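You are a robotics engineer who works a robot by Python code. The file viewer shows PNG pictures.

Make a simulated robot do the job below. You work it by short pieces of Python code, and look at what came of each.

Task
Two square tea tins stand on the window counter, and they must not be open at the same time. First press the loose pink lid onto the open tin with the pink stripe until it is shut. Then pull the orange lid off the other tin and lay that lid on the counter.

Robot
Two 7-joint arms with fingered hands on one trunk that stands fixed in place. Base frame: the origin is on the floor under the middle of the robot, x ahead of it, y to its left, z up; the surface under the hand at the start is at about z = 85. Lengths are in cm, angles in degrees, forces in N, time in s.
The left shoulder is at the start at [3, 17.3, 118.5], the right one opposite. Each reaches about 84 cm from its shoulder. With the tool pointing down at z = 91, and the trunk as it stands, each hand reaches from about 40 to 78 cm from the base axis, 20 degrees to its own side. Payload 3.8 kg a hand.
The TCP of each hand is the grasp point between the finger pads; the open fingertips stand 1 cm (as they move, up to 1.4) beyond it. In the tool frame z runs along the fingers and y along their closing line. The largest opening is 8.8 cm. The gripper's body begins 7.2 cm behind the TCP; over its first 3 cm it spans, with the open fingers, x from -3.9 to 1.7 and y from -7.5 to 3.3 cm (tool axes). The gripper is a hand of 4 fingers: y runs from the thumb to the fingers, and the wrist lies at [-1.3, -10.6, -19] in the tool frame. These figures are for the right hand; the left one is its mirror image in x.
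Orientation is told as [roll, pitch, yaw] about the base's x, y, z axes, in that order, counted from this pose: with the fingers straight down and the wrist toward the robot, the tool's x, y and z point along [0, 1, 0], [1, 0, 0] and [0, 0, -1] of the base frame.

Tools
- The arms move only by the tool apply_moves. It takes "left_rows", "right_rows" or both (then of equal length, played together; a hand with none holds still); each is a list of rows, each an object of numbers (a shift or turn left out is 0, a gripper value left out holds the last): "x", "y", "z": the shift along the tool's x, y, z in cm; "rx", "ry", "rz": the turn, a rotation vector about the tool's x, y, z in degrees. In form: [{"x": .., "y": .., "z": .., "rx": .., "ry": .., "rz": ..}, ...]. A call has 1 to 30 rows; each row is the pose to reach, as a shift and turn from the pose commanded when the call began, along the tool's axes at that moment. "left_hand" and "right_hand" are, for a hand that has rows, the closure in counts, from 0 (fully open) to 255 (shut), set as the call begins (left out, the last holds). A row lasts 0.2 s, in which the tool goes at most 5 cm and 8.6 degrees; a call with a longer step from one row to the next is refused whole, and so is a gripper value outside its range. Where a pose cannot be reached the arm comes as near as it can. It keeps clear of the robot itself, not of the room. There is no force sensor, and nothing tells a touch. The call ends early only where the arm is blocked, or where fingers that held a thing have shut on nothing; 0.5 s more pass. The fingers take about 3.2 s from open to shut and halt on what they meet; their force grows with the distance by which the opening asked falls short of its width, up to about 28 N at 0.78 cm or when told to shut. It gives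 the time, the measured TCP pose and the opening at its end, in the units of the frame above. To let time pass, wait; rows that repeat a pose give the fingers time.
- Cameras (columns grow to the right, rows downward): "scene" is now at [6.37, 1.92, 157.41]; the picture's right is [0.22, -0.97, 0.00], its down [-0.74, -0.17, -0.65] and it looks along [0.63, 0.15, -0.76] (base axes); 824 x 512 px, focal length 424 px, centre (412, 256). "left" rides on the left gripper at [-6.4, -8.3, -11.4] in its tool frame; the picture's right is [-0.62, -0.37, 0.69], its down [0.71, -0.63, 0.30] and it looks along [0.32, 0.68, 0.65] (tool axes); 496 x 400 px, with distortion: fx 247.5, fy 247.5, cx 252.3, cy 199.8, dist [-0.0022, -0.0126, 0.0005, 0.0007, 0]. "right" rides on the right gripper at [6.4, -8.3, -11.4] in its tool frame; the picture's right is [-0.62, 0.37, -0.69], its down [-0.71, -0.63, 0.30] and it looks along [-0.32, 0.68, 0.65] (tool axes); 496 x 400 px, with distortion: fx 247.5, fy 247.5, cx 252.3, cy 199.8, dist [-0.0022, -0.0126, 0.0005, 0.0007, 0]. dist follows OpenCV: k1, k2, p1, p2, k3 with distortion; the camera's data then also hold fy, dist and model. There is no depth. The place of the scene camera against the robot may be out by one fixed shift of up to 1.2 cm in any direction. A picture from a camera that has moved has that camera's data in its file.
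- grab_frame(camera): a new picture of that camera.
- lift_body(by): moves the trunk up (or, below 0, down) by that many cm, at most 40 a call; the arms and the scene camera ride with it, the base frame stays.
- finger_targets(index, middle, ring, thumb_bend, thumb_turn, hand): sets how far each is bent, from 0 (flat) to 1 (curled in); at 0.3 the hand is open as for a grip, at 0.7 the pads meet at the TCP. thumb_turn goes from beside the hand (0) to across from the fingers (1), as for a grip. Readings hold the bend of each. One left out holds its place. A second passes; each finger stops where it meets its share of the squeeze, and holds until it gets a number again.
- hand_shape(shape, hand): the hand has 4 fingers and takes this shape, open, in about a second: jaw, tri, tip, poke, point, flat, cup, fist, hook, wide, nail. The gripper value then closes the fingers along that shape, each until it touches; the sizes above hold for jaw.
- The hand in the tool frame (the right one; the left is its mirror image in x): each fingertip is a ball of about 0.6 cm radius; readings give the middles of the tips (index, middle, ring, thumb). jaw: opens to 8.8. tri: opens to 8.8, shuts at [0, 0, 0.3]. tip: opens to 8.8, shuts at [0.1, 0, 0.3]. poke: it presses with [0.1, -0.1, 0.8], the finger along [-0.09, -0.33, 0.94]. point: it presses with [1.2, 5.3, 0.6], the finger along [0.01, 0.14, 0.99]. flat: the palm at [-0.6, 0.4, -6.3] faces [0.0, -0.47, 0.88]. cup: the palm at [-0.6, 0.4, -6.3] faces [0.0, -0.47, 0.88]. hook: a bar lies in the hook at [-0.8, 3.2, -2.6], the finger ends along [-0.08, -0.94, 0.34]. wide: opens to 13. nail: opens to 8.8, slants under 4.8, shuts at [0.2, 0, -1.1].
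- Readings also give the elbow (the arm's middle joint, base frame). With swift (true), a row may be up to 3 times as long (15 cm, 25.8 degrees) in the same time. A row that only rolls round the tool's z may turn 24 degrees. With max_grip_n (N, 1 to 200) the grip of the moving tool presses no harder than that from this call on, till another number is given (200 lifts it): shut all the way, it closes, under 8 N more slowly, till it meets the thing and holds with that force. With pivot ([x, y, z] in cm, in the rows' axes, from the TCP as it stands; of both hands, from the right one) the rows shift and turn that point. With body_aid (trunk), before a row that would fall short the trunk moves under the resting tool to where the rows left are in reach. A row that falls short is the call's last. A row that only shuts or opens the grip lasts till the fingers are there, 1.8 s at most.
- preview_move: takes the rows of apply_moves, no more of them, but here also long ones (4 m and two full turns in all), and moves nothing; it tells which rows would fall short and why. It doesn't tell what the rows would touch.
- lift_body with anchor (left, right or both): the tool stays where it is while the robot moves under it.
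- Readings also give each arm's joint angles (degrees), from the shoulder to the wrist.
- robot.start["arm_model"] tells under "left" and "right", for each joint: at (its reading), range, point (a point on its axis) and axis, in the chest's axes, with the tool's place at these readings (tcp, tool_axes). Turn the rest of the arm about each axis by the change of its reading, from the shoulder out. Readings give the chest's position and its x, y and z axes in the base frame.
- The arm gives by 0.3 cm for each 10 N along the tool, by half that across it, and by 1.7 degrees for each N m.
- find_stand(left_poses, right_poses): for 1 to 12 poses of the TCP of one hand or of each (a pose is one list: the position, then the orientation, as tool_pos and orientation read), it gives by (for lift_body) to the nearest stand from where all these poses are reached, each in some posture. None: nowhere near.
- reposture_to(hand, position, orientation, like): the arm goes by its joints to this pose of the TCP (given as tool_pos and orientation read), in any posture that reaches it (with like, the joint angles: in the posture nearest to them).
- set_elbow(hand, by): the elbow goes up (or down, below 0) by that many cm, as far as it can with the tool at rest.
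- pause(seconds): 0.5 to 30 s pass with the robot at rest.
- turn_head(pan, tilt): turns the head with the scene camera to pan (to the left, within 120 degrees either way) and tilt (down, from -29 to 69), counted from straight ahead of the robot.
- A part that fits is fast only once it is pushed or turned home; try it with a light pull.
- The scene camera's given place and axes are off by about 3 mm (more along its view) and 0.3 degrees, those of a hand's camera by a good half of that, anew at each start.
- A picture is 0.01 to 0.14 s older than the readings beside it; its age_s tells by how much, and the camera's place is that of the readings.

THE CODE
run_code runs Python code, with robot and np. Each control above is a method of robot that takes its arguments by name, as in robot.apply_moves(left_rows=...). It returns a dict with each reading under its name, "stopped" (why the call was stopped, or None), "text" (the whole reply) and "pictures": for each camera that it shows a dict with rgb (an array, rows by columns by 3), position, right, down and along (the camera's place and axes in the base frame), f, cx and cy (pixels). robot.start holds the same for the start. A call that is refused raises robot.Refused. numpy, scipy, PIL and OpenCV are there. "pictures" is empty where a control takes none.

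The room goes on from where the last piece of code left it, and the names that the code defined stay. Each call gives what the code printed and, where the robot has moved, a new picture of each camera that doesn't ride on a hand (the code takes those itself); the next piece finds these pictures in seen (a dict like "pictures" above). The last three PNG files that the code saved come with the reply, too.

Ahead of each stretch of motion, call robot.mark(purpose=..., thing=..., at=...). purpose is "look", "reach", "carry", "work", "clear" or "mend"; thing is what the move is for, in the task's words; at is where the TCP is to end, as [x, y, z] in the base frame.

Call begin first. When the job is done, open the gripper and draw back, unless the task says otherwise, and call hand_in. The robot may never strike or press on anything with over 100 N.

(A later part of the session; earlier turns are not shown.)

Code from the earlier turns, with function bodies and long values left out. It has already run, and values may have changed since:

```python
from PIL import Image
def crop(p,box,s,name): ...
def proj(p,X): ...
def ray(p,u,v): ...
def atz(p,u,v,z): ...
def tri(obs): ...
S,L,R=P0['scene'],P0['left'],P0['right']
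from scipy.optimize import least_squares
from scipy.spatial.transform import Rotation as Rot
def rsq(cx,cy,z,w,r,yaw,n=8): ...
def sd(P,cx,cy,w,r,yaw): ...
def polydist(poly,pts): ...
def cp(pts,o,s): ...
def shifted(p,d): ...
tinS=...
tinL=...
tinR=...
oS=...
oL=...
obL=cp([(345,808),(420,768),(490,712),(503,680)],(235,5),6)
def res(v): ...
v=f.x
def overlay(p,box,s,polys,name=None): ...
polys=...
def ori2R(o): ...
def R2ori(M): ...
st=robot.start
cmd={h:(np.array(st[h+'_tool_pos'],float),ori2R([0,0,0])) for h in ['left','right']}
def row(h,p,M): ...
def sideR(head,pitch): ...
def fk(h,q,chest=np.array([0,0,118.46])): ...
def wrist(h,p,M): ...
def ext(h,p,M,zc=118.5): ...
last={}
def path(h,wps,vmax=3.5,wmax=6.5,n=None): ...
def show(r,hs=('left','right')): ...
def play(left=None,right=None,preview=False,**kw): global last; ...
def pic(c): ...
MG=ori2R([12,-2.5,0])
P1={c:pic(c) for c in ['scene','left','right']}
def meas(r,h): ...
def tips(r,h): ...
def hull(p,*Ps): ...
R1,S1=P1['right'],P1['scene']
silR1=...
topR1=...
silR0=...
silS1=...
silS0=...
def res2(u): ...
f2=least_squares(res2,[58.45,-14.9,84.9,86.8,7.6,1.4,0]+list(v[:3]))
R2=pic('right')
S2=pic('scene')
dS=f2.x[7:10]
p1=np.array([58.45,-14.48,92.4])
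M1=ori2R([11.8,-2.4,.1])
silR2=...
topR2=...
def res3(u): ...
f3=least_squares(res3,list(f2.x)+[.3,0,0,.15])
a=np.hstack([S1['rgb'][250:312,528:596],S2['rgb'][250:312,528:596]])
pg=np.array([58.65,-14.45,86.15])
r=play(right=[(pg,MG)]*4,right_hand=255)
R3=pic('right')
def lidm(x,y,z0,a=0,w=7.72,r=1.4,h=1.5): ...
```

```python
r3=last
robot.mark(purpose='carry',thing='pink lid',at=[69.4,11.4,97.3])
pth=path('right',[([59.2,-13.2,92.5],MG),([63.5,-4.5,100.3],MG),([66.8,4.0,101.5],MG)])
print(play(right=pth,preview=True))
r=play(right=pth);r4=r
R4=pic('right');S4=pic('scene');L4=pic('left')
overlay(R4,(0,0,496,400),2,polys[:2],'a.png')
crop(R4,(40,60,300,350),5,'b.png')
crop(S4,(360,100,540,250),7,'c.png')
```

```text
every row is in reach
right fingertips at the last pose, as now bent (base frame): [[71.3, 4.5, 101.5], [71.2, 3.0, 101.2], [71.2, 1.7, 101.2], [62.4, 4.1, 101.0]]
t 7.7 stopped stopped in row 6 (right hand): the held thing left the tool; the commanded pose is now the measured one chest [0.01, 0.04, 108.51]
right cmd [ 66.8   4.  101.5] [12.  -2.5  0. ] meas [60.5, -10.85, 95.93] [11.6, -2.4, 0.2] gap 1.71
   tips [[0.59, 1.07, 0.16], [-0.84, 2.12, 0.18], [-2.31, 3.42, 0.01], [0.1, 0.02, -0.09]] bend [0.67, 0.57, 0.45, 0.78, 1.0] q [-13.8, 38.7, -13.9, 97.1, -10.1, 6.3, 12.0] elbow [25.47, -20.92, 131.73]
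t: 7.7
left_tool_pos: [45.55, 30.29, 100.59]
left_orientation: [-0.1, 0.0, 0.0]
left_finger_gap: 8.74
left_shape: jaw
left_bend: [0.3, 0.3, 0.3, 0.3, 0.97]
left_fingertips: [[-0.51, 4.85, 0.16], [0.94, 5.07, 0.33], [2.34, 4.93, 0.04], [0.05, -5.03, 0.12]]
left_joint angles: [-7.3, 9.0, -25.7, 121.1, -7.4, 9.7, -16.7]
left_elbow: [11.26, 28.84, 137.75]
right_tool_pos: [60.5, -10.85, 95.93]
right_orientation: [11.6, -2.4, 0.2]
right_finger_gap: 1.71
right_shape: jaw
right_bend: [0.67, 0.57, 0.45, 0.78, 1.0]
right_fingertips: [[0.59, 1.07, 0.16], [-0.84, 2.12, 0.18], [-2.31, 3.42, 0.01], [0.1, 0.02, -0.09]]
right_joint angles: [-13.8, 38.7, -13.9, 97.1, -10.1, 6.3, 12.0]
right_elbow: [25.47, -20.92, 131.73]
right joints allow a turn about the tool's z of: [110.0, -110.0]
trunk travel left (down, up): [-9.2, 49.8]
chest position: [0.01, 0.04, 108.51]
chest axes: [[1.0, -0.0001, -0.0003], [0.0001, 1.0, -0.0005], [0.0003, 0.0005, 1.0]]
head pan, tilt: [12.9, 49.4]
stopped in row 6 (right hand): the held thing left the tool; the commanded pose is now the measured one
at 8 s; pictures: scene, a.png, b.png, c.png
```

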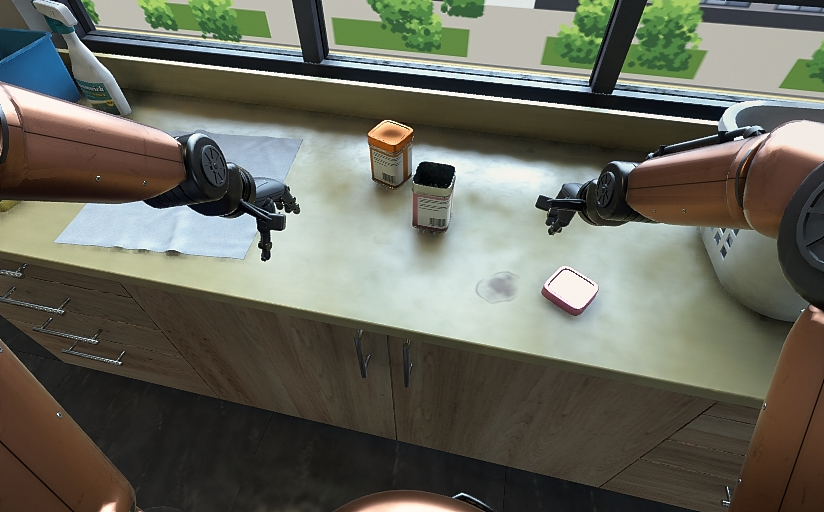

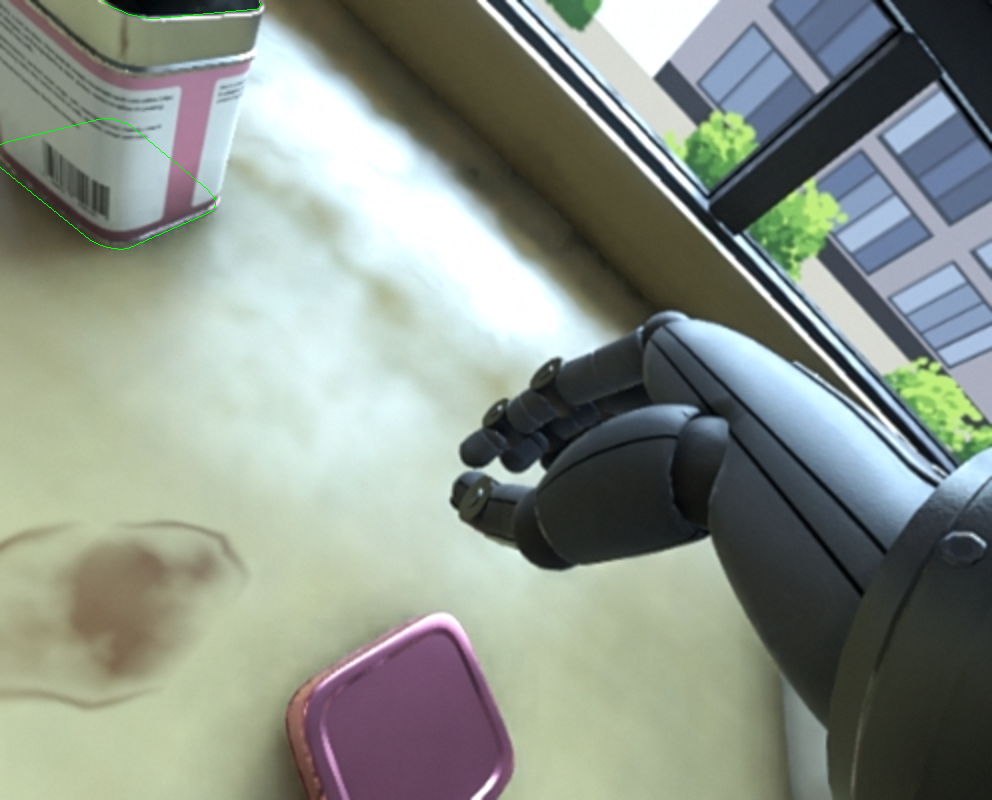

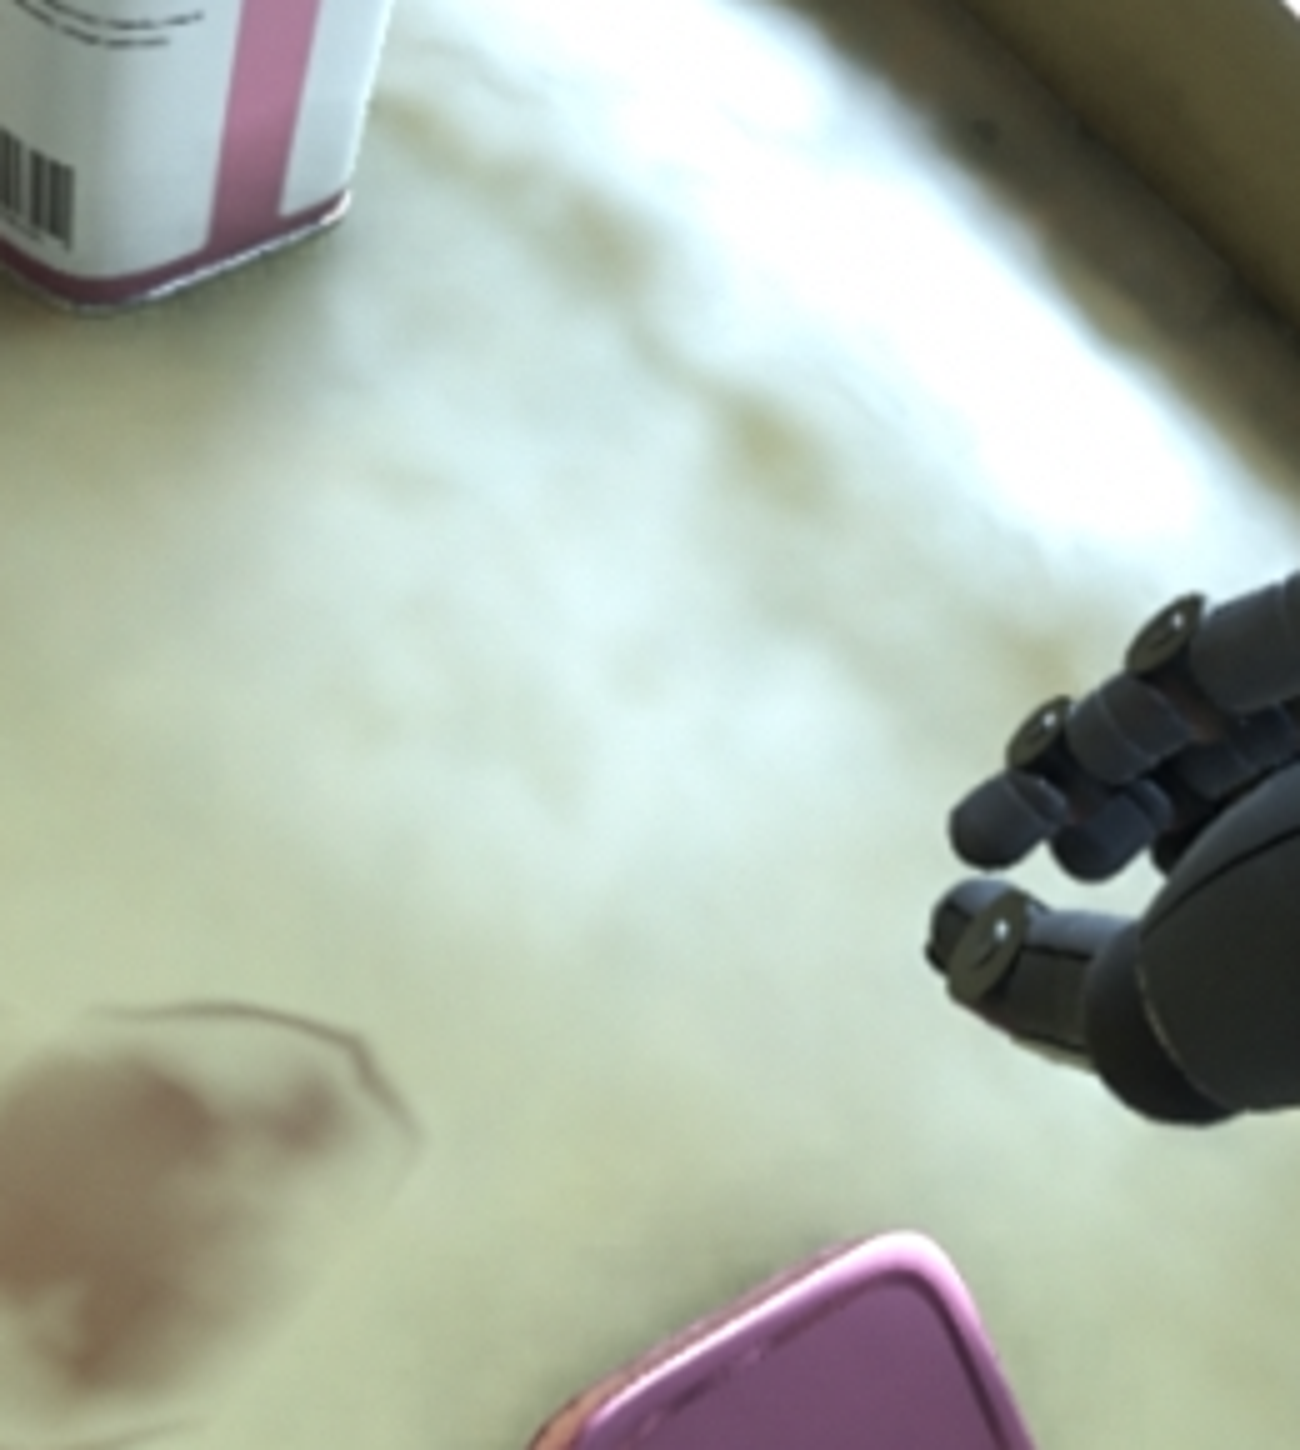

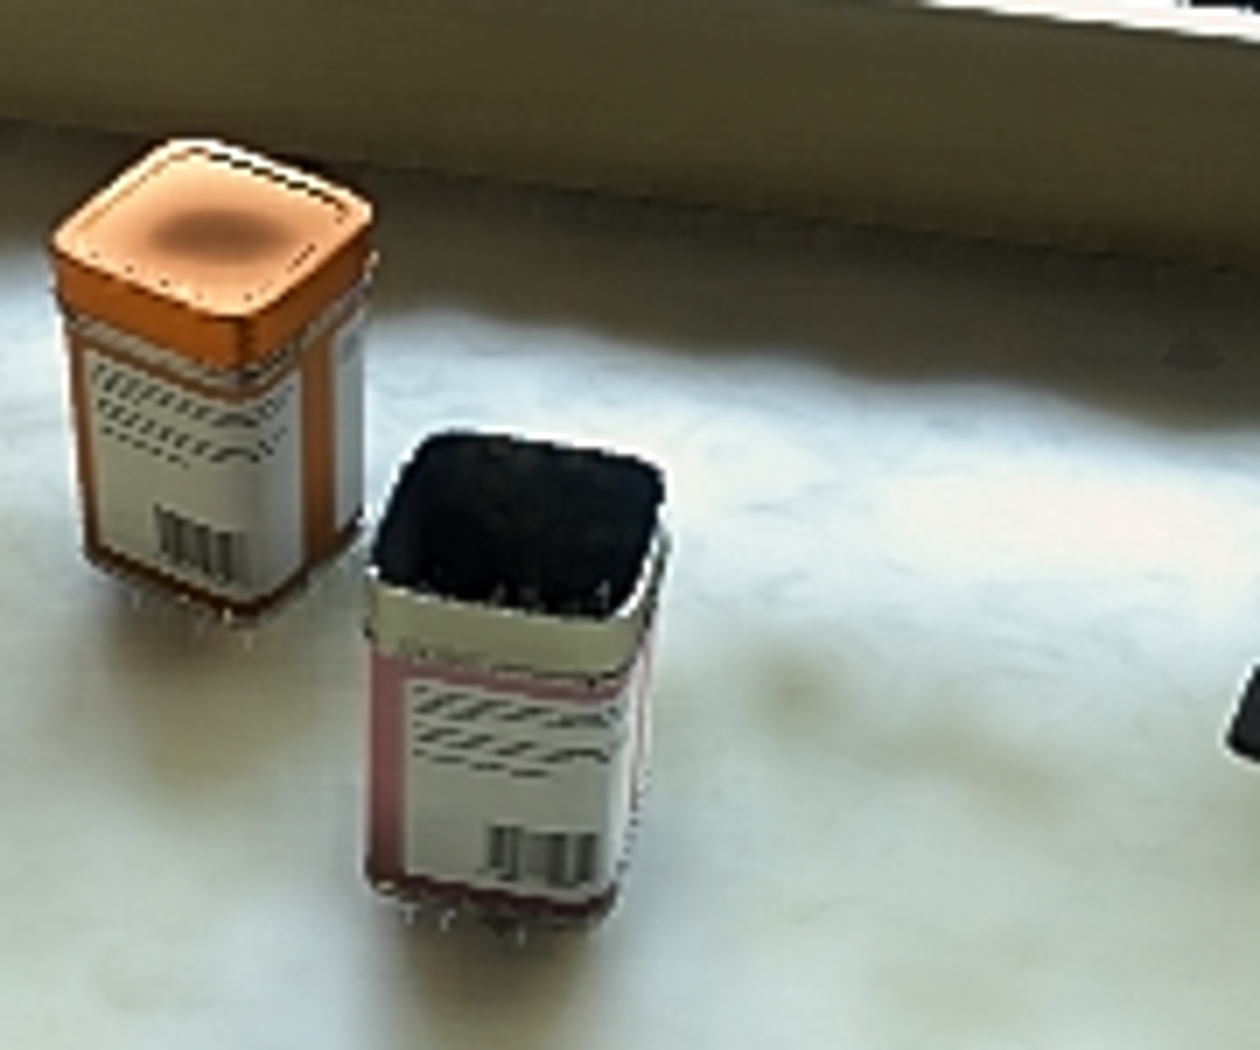

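```python
cmd['right']=meas(r4,'right')
silR3=cp([(565,288),(620,312),(680,358),(790,458),(845,515),(838,935),(810,998),(780,1035),(720,1058),(665,1072),(590,1035),(380,862),(310,812),(245,755),(217,690),(232,635),(300,540),(390,432),(490,330),(525,298)],(120,120),5)
topR3=cp([(288,640),(305,705),(355,765),(410,806),(650,985),(715,1028),(755,1040),(300,570),(365,490),(455,380)],(120,120),5)
silS2=cp([(330,335),(292,360),(272,420),(264,550),(285,610),(340,640),(500,670),(575,680),(615,655),(637,590),(636,480)],(505,215),8)
silS3=cp([(340,320),(295,352),(273,410),(264,540),(285,598),(340,627),(500,658),(575,667),(612,642),(636,580),(634,480)],(505,215),8)
def lid6(u,w=7.72,r=1.4,h=1.5,bev=.09):
    Q=Rot.from_euler('xyz',u[3:6],degrees=True)
    return [Q.apply(P)+u[:3] for P in (rsq(0,0,0,w,r,0),rsq(0,0,h,w,r,0),rsq(0,0,h+bev,w-2*bev,r-bev,0))]
dS=f3.x[7:10]
def fit6(obs,u0,**kw):
    def rr(u):
        A=lid6(u,**kw);o=[]
        for c,kind,pts,wt in obs:
            o+=list(wt*polydist(hull(c,*A) if kind=='s' else proj(c,A[kind]),pts))
        return o
    f=least_squares(rr,u0);cov=np.linalg.pinv(f.jac.T@f.jac)*np.var(f.fun)
    print(f.x,'sd',np.sqrt(np.diag(cov)),'rms',np.std(f.fun).round(2));return f.x
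u0=[58.5,-14.9,84.9,0,0,0]
fit6([(R1,'s',silR1,1),(R1,2,topR1,.5),(shifted(S1,dS),'s',silS1,1)],u0)
fit6([(R2,'s',silR2,1),(R2,2,topR2,.5),(shifted(S2,dS),'s',silS2,1)],u0)
fit6([(R3,'s',silR3,1),(R3,2,topR3,.5),(shifted(S2,dS),'s',silS3,1)],u0)
def ball(c,p,rad=.6):
    d=c-p['position'];d/=np.linalg.norm(d);a=np.cross(d,[0,0,1]);a/=np.linalg.norm(a);b=np.cross(d,a)
    t=np.linspace(0,2*np.pi,24)[:,None];return c+rad*(np.cos(t)*a+np.sin(t)*b)
overlay(R4,(200,160,340,300),7,[ball(t,R4) for t in tips(r4,'right')],'a.png')
overlay(R3,(150,150,340,350),6,[ball(t,R3) for t in tips(r3,'right')],'b.png')
crop(S4,(530,255,610,325),12,'c.png')
```

```text
[ 58.47 -14.86  84.88   1.22   0.52   0.23] sd [0.02 0.01 0.03 0.56 0.4  0.28] rms 0.43
[ 58.81 -14.94  84.97   0.25  -0.46  -0.06] sd [0.02 0.01 0.03 0.51 0.34 0.31] rms 0.5
[ 59.22 -14.9   84.98   0.22  -0.51  -2.01] sd [0.02 0.02 0.03 0.56 0.36 0.35] rms 0.55
at 8 s; pictures: a.png, b.png, c.png
```

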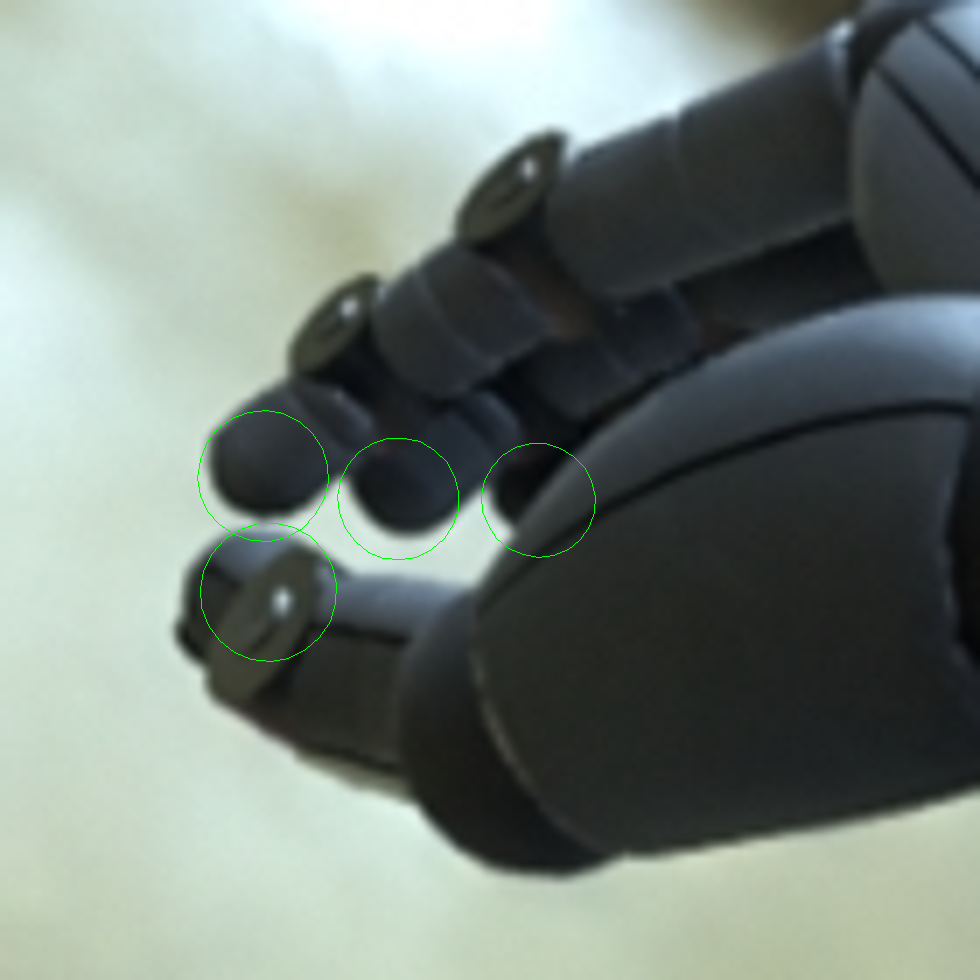

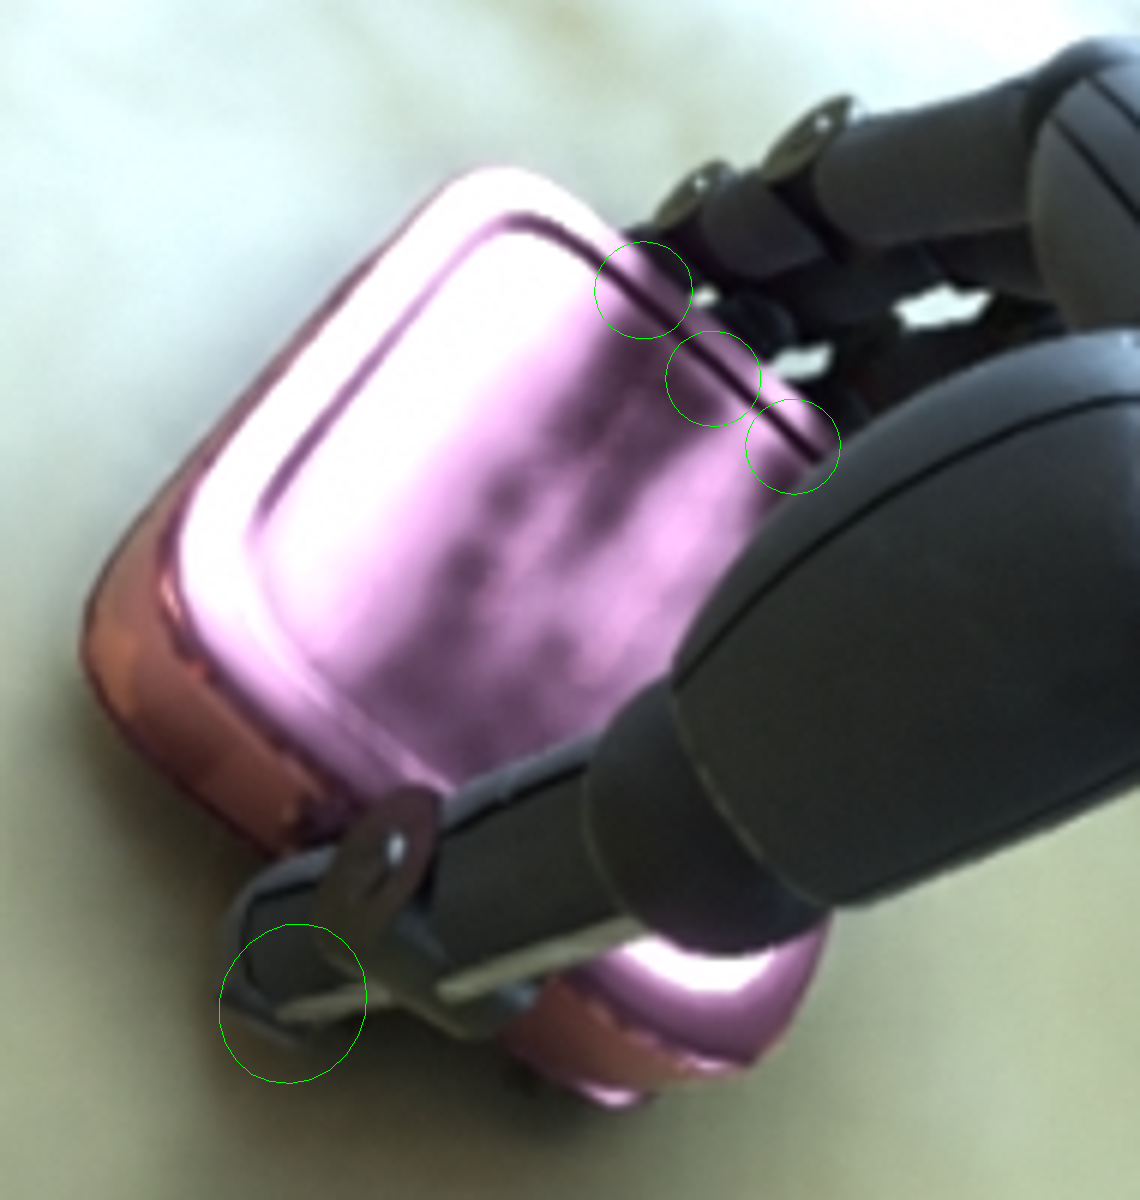

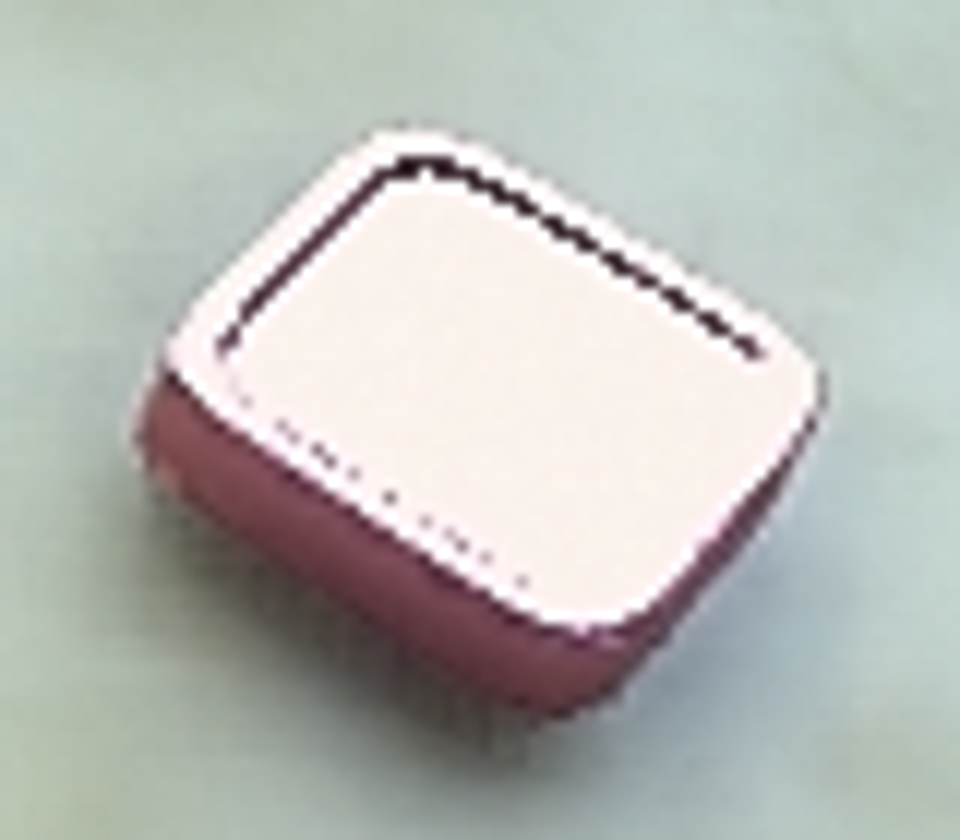

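```python
for c,p,o in [(R,st['right_tool_pos'],st['right_orientation']),(R1,p1,[11.8,-2.4,.1]),(R3,r3['right_tool_pos'],r3['right_orientation']),(R4,r4['right_tool_pos'],r4['right_orientation'])]:
    M=ori2R(o);print(M.T@(c['position']-p),100*M.T@c['along'],100*M.T@c['right'])
L1=P1['left']
crop(L1,(200,160,270,235),12,'a.png')
crop(L1,(200,0,400,125),6,'b.png')
crop(R4,(0,0,150,135),8,'c.png')
```

```text
[  6.55  -8.16 -11.46] [-32.42  68.45  65.3 ] [-61.86  36.87 -69.38]
[  6.58  -8.25 -11.42] [-32.32  68.52  65.28] [-61.99  36.8  -69.31]
[  6.6   -8.2  -11.36] [-32.37  68.39  65.38] [-61.83  37.01 -69.34]
[  6.46  -8.32 -11.51] [-32.36  68.22  65.56] [-62.24  36.84 -69.05]
at 8 s; pictures: a.png, b.png, c.png
```

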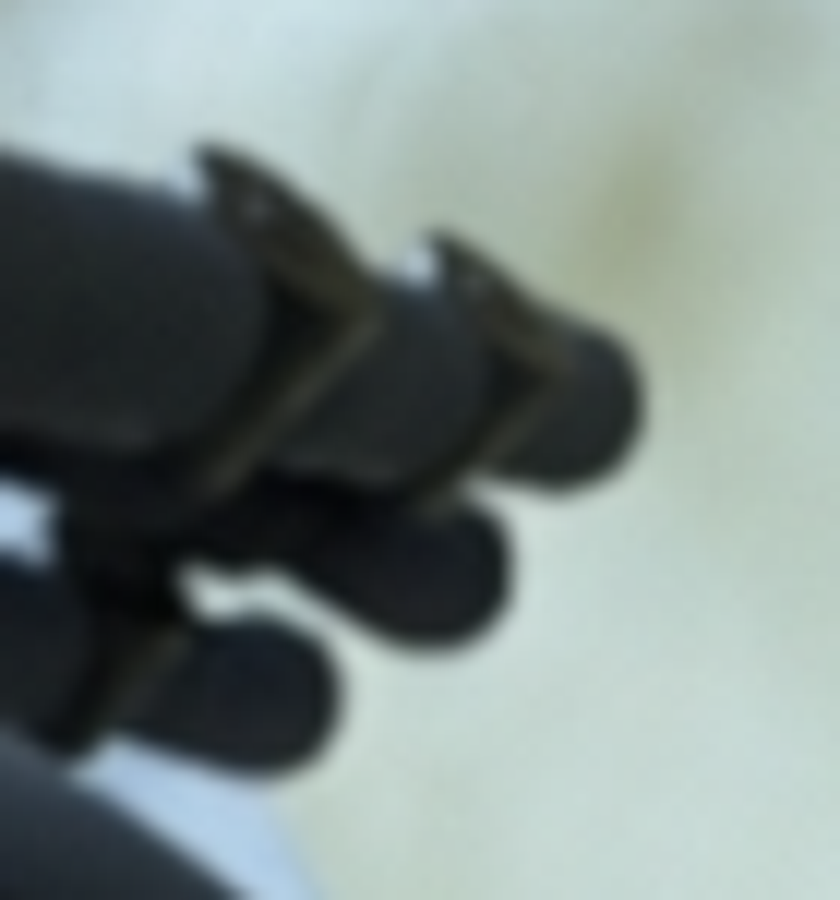

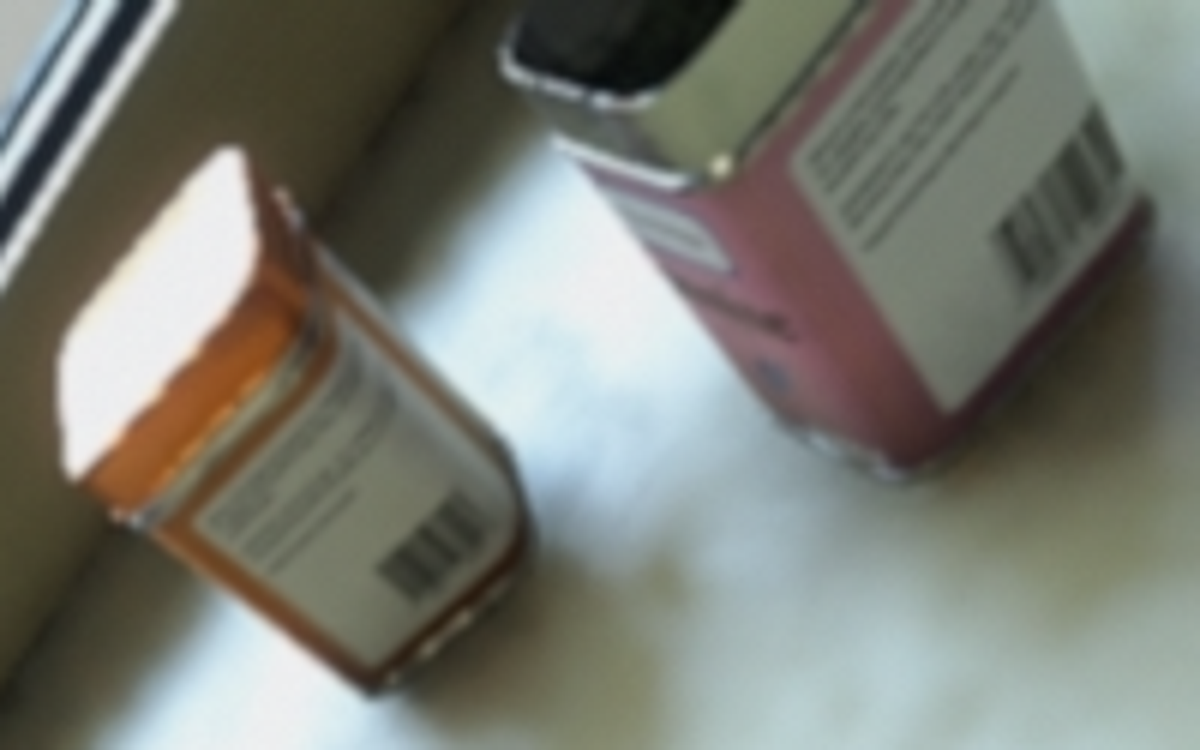

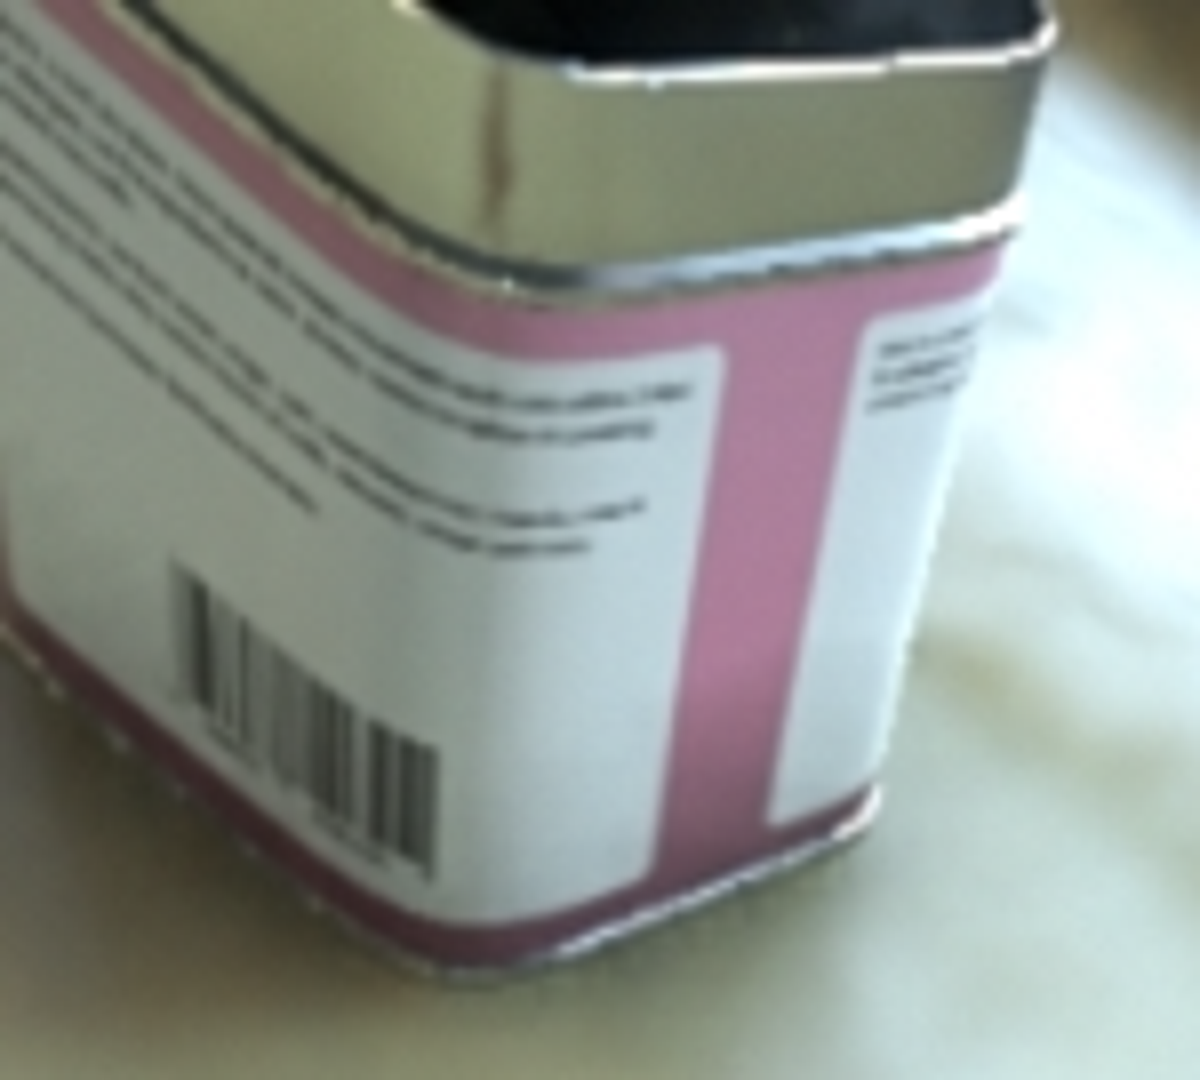

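```python
crop(R4,(130,295,270,400),8,'d.png')
```

```text
at 8 s; pictures: d.png
```

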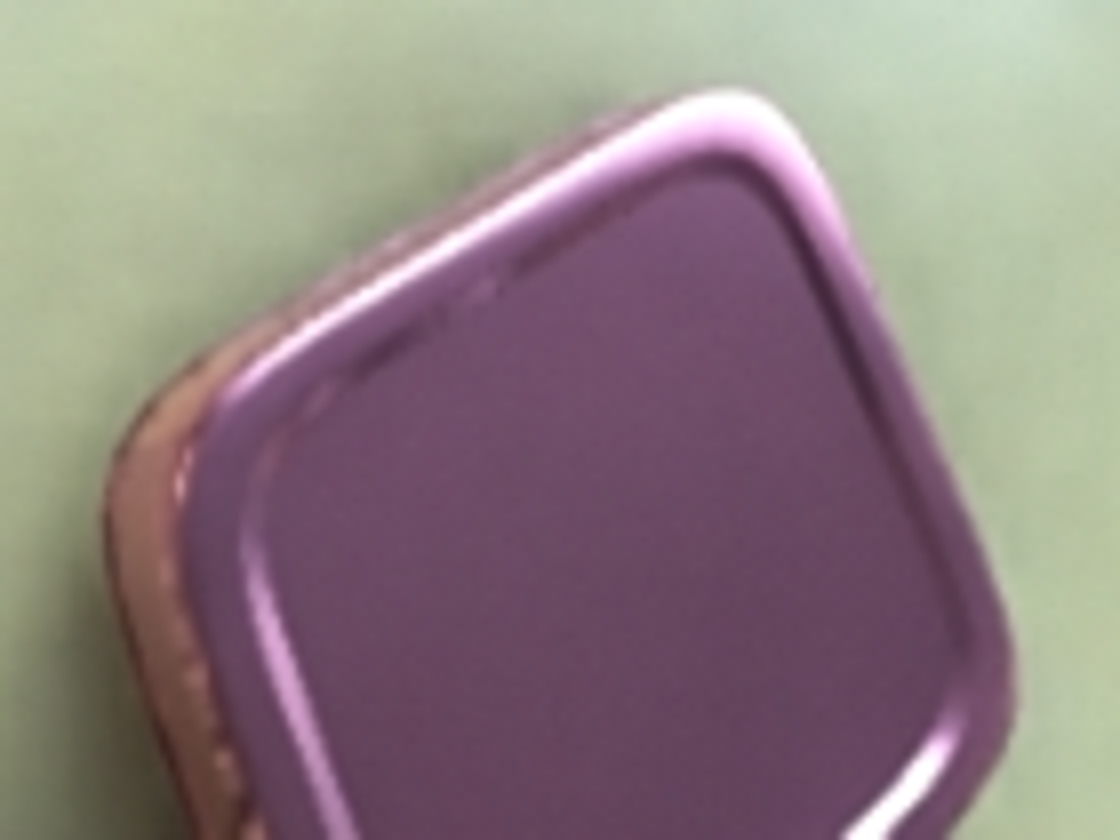

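```python
def adj(p,e):
    B=np.stack([p['right'],p['down'],p['along']],1);q=dict(p)
    q['position']=p['position']+B@e[:3];B2=B@Rot.from_rotvec(e[3:6],degrees=True).as_matrix()
    q['right'],q['down'],q['along']=B2.T;return q
def pd2(poly,pts):
    A=poly;d=np.roll(poly,-1,0)-A;q=np.asarray(pts)[:,None,:]-A[None]
    t=np.clip((q*d).sum(2)/np.maximum((d*d).sum(1),1e-12),0,1)
    e=np.linalg.norm(q-t[...,None]*d,axis=2).min(1)
    cr=d[None,:,0]*q[...,1]-d[None,:,1]*q[...,0]
    ins=(cr>=-1e-9).all(1)|(cr<=1e-9).all(1)
    return np.where(ins,-e,e)
polydist=pd2
def c1(pt,o,s): return np.array(pt,float)/s+o
fL1=lambda *p:('L1',c1(p,(200,0),6));fL0=lambda *p:('L0',c1(p,(235,5),6));fS0=lambda *p:('S0',c1(p,(350,140),8));fS4=lambda *p:('S4',c1(p,(360,100),7))
fR4=lambda *p:('R4',c1(p,(0,0),8));fR1=lambda *p:('R1',c1(p,(0,0),8));fR0=lambda *p:('R0',c1(p,(0,0),4))
feats=[[fL1(790,163),fL0(790,455),fS0(543,750),fS4(405,678)],
[fL1(950,413),fL0(897,625),fS0(540,940),fS4(405,875),fR4(15,600)],
[fL1(1098,105),fL0(1030,395),fR4(438,748),fR1(336,178),fR0(82,520),fS0(743,910),fS4(598,836)],
[fL1(997,228),fL0(948,490),fR4(195,573),fS0(637,897),fS4(495,826)],
[fR4(725,345),fR0(181,428)],[fR4(866,322),fR0(236,405)],[fR4(652,872),fR1(571,391),fR0(160,535)],[fR4(768,829),fR1(697,368),fR0(203,516)],
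[fL1(190,522),fL0(216,682),fS0(203,373),fS4(84,346)],[fL1(370,670),fL0(354,793),fS0(220,570),fS4(101,548)]]
IM={'S0':S,'S1':S1,'S4':S4,'L0':L,'L1':L1,'R0':R,'R1':R1,'R2':R2,'R3':R3,'R4':R4}
rimR4=cp([(405,5),(470,50),(570,76),(650,82),(800,72),(950,64),(1030,52),(1055,28)],(0,0),8)
botR4=cp([(50,700),(175,808),(315,920),(410,972),(480,988),(560,972),(700,915),(850,842)],(0,0),8)
botR1=cp([(30,245),(150,350),(270,445),(380,487),(470,482),(620,448),(790,412)],(0,0),8)
rimL1=cp([(502,55),(520,78),(575,100),(620,108),(660,92),(700,50),(738,5)],(200,0),6)
botL1=cp([(810,445),(890,483),(930,470),(1040,360),(1140,255)],(200,0),6)
rimS4=cp([(460,428),(560,440),(650,462),(667,490),(650,560),(632,605),(600,620),(500,605),(400,588),(372,565),(385,505),(420,445)],(360,100),7)
oS4=cp([(195,138),(280,163),(360,195),(374,218),(320,265),(260,310),(225,317),(140,287),(65,258),(52,238),(100,195),(160,150)],(360,100),7)
oL1=cp([(232,146),(246,165),(257,250),(225,315),(150,400),(80,478),(65,455),(58,370),(80,320),(150,235)],(200,0),6)
obL1=cp([(375,698),(440,655),(510,585),(532,545)],(200,0),6)
silR4=cp([(730,87),(790,120),(850,235),(930,410),(1000,590),(1020,690),(1005,765),(962,835),(190,830),(140,690),(103,530),(125,430),(200,352),(350,262),(520,160),(640,103)],(130,295),8)
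topR4=cp([(180,490),(215,405),(350,292),(520,190),(190,600),(235,760)],(130,295),8)
silS4=cp([(410,128),(500,162),(640,238),(790,330),(828,390),(800,480),(720,580),(620,690),(550,720),(480,695),(330,605),(180,510),(135,440),(160,360),(250,250),(340,160)],(530,255),12)
def toolcam(c,p,o):
    M=ori2R(o);q=dict(c);q['position']=M.T@(c['position']-np.array(p))
    for k in('right','down','along'): q[k]=M.T@c[k]
    return q
TR=toolcam(R1,p1,[11.8,-2.4,.1]);TL=toolcam(L1,[45.64,30.18,100.56],[-.1,0,0])
tipR=cp([(835,182),(900,262),(982,325)],(120,160),6);tipR4=cp([(265,460),(408,480)],(200,160),7);tipL=cp([(560,408),(430,572),(260,695)],(200,160),12)
nomR=np.array([[.53,4.86,.18],[-.92,5.04,.32],[-2.33,4.97,0.01]])
names=list(IM)
def cams(x):
    E={'S':x[0:6],'L':x[6:12],'R':x[12:18]}
    return {k:adj(IM[k],E[k[0]]+x[60+6*i:66+6*i]) for i,k in enumerate(names)}
def resB(x,parts=False):
    C=cams(x);zt=x[18];tx,ty,tz,tw,tr,tyaw,bw=x[19:26];ox,oy,oz,oyaw,ow=x[26:31];lw,lr,lh,bev=x[31:35]
    o={}
    o['pri']=np.r_[x[0:3]/.8,x[3:6]/.3,x[6:9]/[.17,.17,.3],x[9:12]/.17,x[12:15]/[.17,.17,.3],x[15:18]/.17,x[47:60],(bev-.1)/.05]
    o['noise']=np.concatenate([x[60+6*i:66+6*i]/([.02]*3+[.02]*3 if k[0]=='S' else [.05]*3+[.08]*3) for i,k in enumerate(names)])
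    rim=rsq(tx,ty,tz,tw,tr,tyaw);bot=rsq(tx,ty,zt,bw,tr+(bw-tw)/2,tyaw)
    o['rim']=np.concatenate([polydist(proj(C[k],rim),p) for k,p in [('S0',tinS),('S4',rimS4),('L0',tinL),('L1',rimL1),('R0',tinR),('R4',rimR4)]])/.6
    o['bot']=np.concatenate([polydist(proj(C[k],bot),p) for k,p in [('L1',botL1),('R1',botR1),('R4',botR4)]])/.8
    ot=rsq(ox,oy,oz,ow,lr-bev,oyaw);ob=rsq(ox,oy,zt,bw+ow-(lw-2*bev),tr+(bw-tw)/2,oyaw)
    o['or']=np.concatenate([polydist(proj(C[k],ot),p) for k,p in [('S0',oS),('S4',oS4),('L0',oL),('L1',oL1)]]+[.7*polydist(proj(C[k],ob),p) for k,p in [('L0',obL),('L1',obL1)]])/.6
    def ld(u): return lid6(np.array([u[0],u[1],zt,0,0,u[2]]),lw,lr,lh,bev)
    A,B,D,F=ld(x[35:38]),ld(x[38:41]),ld(x[41:44]),ld(x[44:47])
    o['lid']=np.concatenate([polydist(hull(C[k],*m),p) for k,m,p in [('S0',A,silS0),('S1',A,silS1),('R0',A,silR0),('R1',A,silR1),('R2',B,silR2),('R3',D,silR3),('R4',F,silR4),('S4',F,silS4)]]+[.5*polydist(proj(C[k],m[2]),p) for k,m,p in [('R1',A,topR1),('R2',B,topR2),('R3',D,topR3),('R4',F,topR4)]])/.6
    fr=[]
    for ft in feats:
        X,_=tri([(C[k],*p) for k,p in ft]);fr+=[proj(C[k],X)[0]-p for k,p in ft]
    o['feat']=np.concatenate(fr)/.6
    o['tips']=np.r_[(proj(adj(TR,x[12:18]),nomR)-tipR).ravel(),(proj(adj(TR,x[12:18]),r4['right_fingertips'][:2])-tipR4).ravel(),(proj(adj(TL,x[6:12]),nomR*[-1,1,1])-tipL).ravel()]/1.5
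    return o if parts else np.concatenate(list(o.values()))
x0=np.zeros(60+6*len(names));x0[18:47]=[85,69.5,11,96.2,7.2,1.2,0,7.5,81,22.4,96.3,-20.6,7.5,7.7,1.4,1.5,.1,58.4,-14.9,0,58.8,-14.9,0,59.2,-14.9,-2,57,-16.5,-23]
fb=least_squares(resB,x0,max_nfev=15);X=fb.x
sdv=np.sqrt(np.diag(np.linalg.pinv(fb.jac.T@fb.jac)))
for nm,s in [('S',slice(0,6)),('L',slice(6,12)),('R',slice(12,18)),('zt',slice(18,19)),('tin',slice(19,26)),('orange',slice(26,31)),('lid',slice(31,35)),('lids',slice(35,47))]: print(nm,X[s],'+-',sdv[s])
print({k:np.sqrt(np.mean(a**2)).round(2) for k,a in resB(X,True).items()});print(resB(X,True)['tips']*1.5)
```

```text
S [0.88 0.81 0.32 0.26 0.17 0.26] +- [0.29 0.26 0.18 0.17 0.19 0.12]
L [ 0.18 -0.13  0.16  0.14 -0.1  -0.07] +- [0.07 0.07 0.16 0.13 0.12 0.12]
R [ 0.03  0.26 -0.06 -0.17 -0.03 -0.1 ] +- [0.06 0.06 0.17 0.12 0.12 0.11]
zt [84.81] +- [0.16]
tin [69.63 10.78 96.07  7.25  1.48 -1.89  7.51] +- [0.16 0.07 0.14 0.04 0.07 0.48 0.12]
orange [ 81.2   22.33  96.34 -21.3    7.67] +- [0.21 0.09 0.14 0.92 0.05]
lid [7.82 1.48 1.46 0.11] +- [0.04 0.03 0.04 0.01]
lids [ 58.2  -15.19  -0.1   58.63 -15.18  -0.18  59.04 -15.13  -2.17  56.08 -16.63 -32.61] +- [0.14 0.08 0.34 0.15 0.09 0.36 0.15 0.09 0.36 0.14 0.09 0.47]
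{'pri': np.float64(0.59), 'noise': np.float64(0.54), 'rim': np.float64(0.79), 'bot': np.float64(0.64), 'or': np.float64(0.46), 'lid': np.float64(0.89), 'feat': np.float64(0.59), 'tips': np.float64(0.46)}
[ 0.05  0.46  0.11 -0.14 -0.24  1.52  0.4  -0.11 -0.87  0.54  0.29 -0.63  0.08 -1.57  0.79  0.38]
at 8 s; pictures: none, as the robot has not moved
```

```python
def resB2(x): return np.r_[resB(x),(x[41]-58.72)/.08]
fb=least_squares(resB2,X,max_nfev=8);X=fb.x
for nm,s in [('S',slice(0,6)),('L',slice(6,12)),('R',slice(12,18)),('zt',slice(18,19)),('tin',slice(19,26)),('orange',slice(26,31)),('lid',slice(31,35)),('lids',slice(35,47))]: print(nm,X[s])
CE={'scene':X[0:6],'left':X[6:12],'right':X[12:18]};zt=X[18];LW=dict(w=X[31],r=X[32],h=X[33],bev=X[34])
def pic(c): return adj(robot.grab_frame(camera=c)['pictures'][c],CE[c])
lx,ly,lyaw=X[44:47]
MG=ori2R([12,-1,lyaw]);Rz=lambda a:Rot.from_euler('z',a,degrees=True).as_matrix()
pg=np.array([lx,ly,zt+1.15])+Rz(lyaw)@[-.1,.1,0]
robot.mark(purpose='mend',thing='pink lid',at=[float(a) for a in pg])
r=robot.hand_shape(shape='tri',hand='right');show(r,['right'])
r=play(right=path('right',[(pg+[0,0,3.2],MG)]));r5=r
R5=pic('right')
overlay(R5,(120,130,350,370),5,lid6(np.array([lx,ly,zt,0,0,lyaw]),**LW)+[ball(t,R5) for t in tips(r,'right')],'a.png');
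```

```text
S [0.81 0.76 0.24 0.22 0.19 0.28]
L [ 0.18 -0.13  0.01  0.13 -0.11 -0.08]
R [ 0.    0.25 -0.32 -0.19 -0.01 -0.09]
zt [85.02]
tin [69.41 10.79 96.25  7.24  1.47 -1.9   7.51]
orange [ 80.97  22.31  96.51 -21.31   7.65]
lid [7.8  1.48 1.46 0.11]
lids [ 57.99 -15.12  -0.12  58.41 -15.11  -0.2   58.79 -15.07  -2.21  55.88 -16.55 -32.65]
t 8.9 stopped None chest [0.01, -0.0, 108.51]
right cmd [ 60.5  -10.85  95.93] [11.6 -2.4  0.2] meas [60.51, -10.87, 95.93] [11.8, -2.4, 0.2] gap 8.17
   tips [[0.66, 4.52, 0.42], [-0.65, 4.51, 0.5], [-2.07, -0.57, -4.28], [0.04, -4.68, 0.22]] bend [0.33, 0.33, 0.92, 0.35, 0.98] q [-13.8, 38.7, -13.9, 97.1, -10.1, 6.2, 12.0] elbow [25.47, -20.92, 131.73]
t 11.1 stopped None chest [0.0, -0.01, 108.51]
right cmd [ 55.85 -16.41  89.37] [ 12.    -1.   -32.65] meas [55.82, -16.41, 89.47] [12.3, -0.9, -32.4] gap 8.21
   tips [[0.69, 4.86, 0.29], [-0.78, 5.09, 0.36], [-2.1, -0.55, -4.68], [0.02, -4.98, 0.12]] bend [0.3, 0.3, 0.95, 0.35, 0.97] q [-38.1, 50.6, -46.9, 111.6, 11.6, -6.8, 32.7] elbow [25.52, -10.42, 131.01]
at 11 s; pictures: scene, a.png
```

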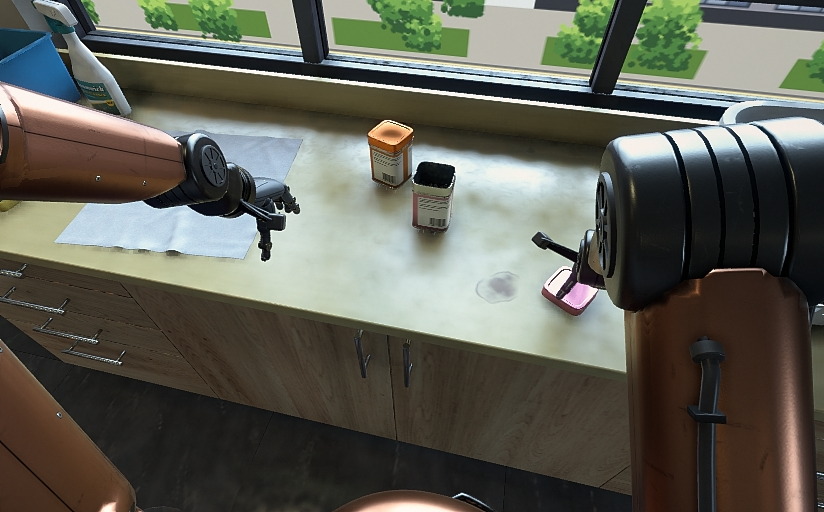

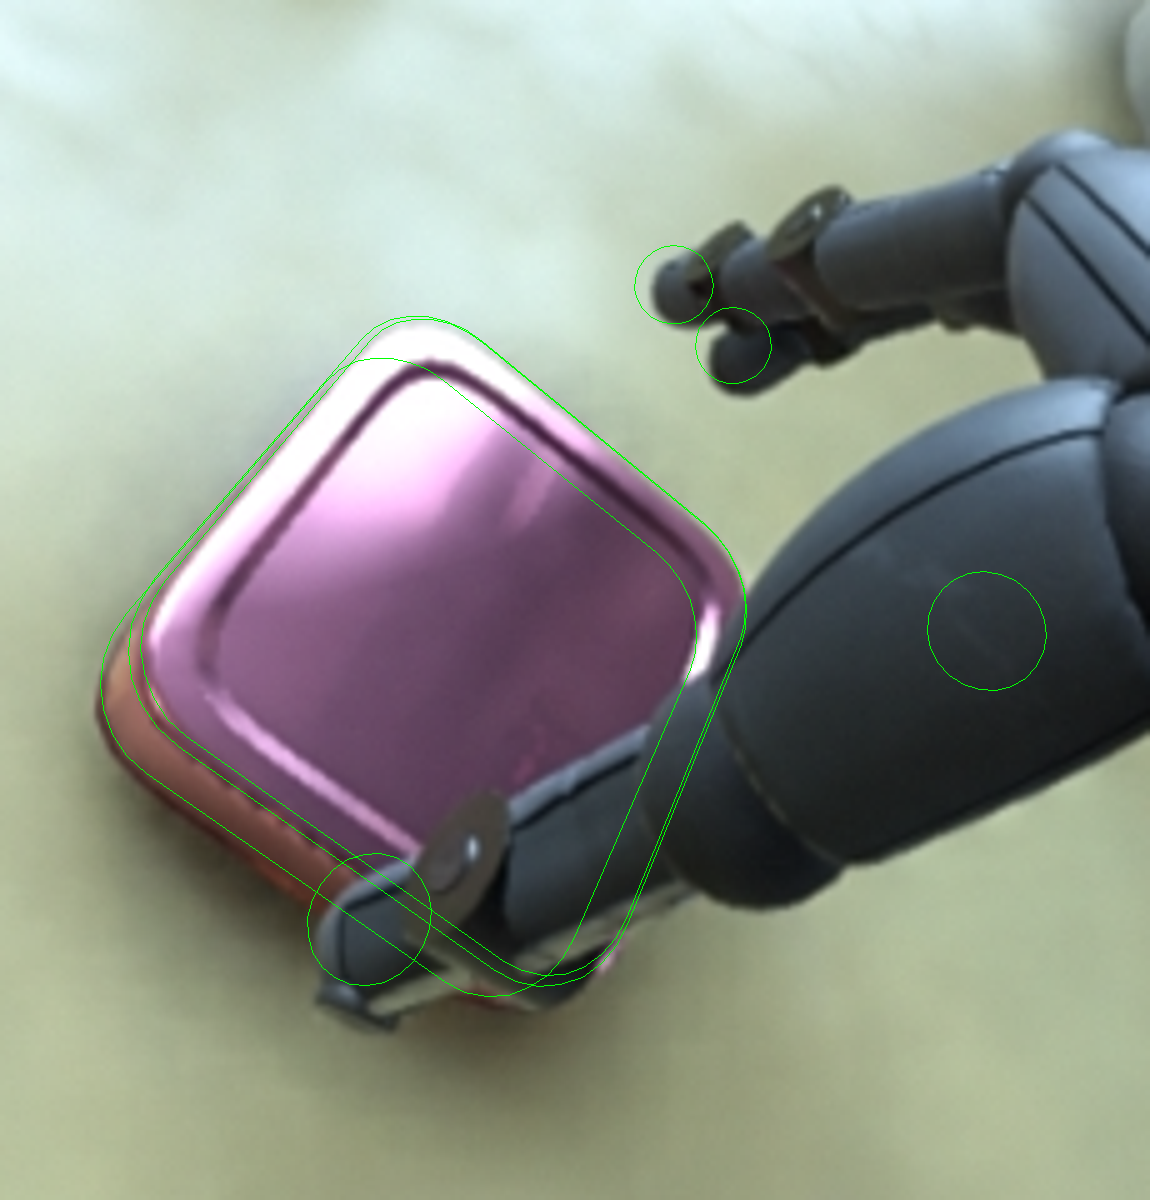

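```python
def grab(c):
    r=robot.grab_frame(camera=c);return adj(r['pictures'][c],CE[c]),r
R5,g=grab('right');print(g['text'])
print(toolcam(g['pictures']['right'],r5['right_tool_pos'],r5['right_orientation'])['position'])
crop(R5,(120,130,350,370),5,'a.png')
```

```text
taken
[  6.36  -8.35 -11.5 ]
at 11 s; pictures: a.png
```

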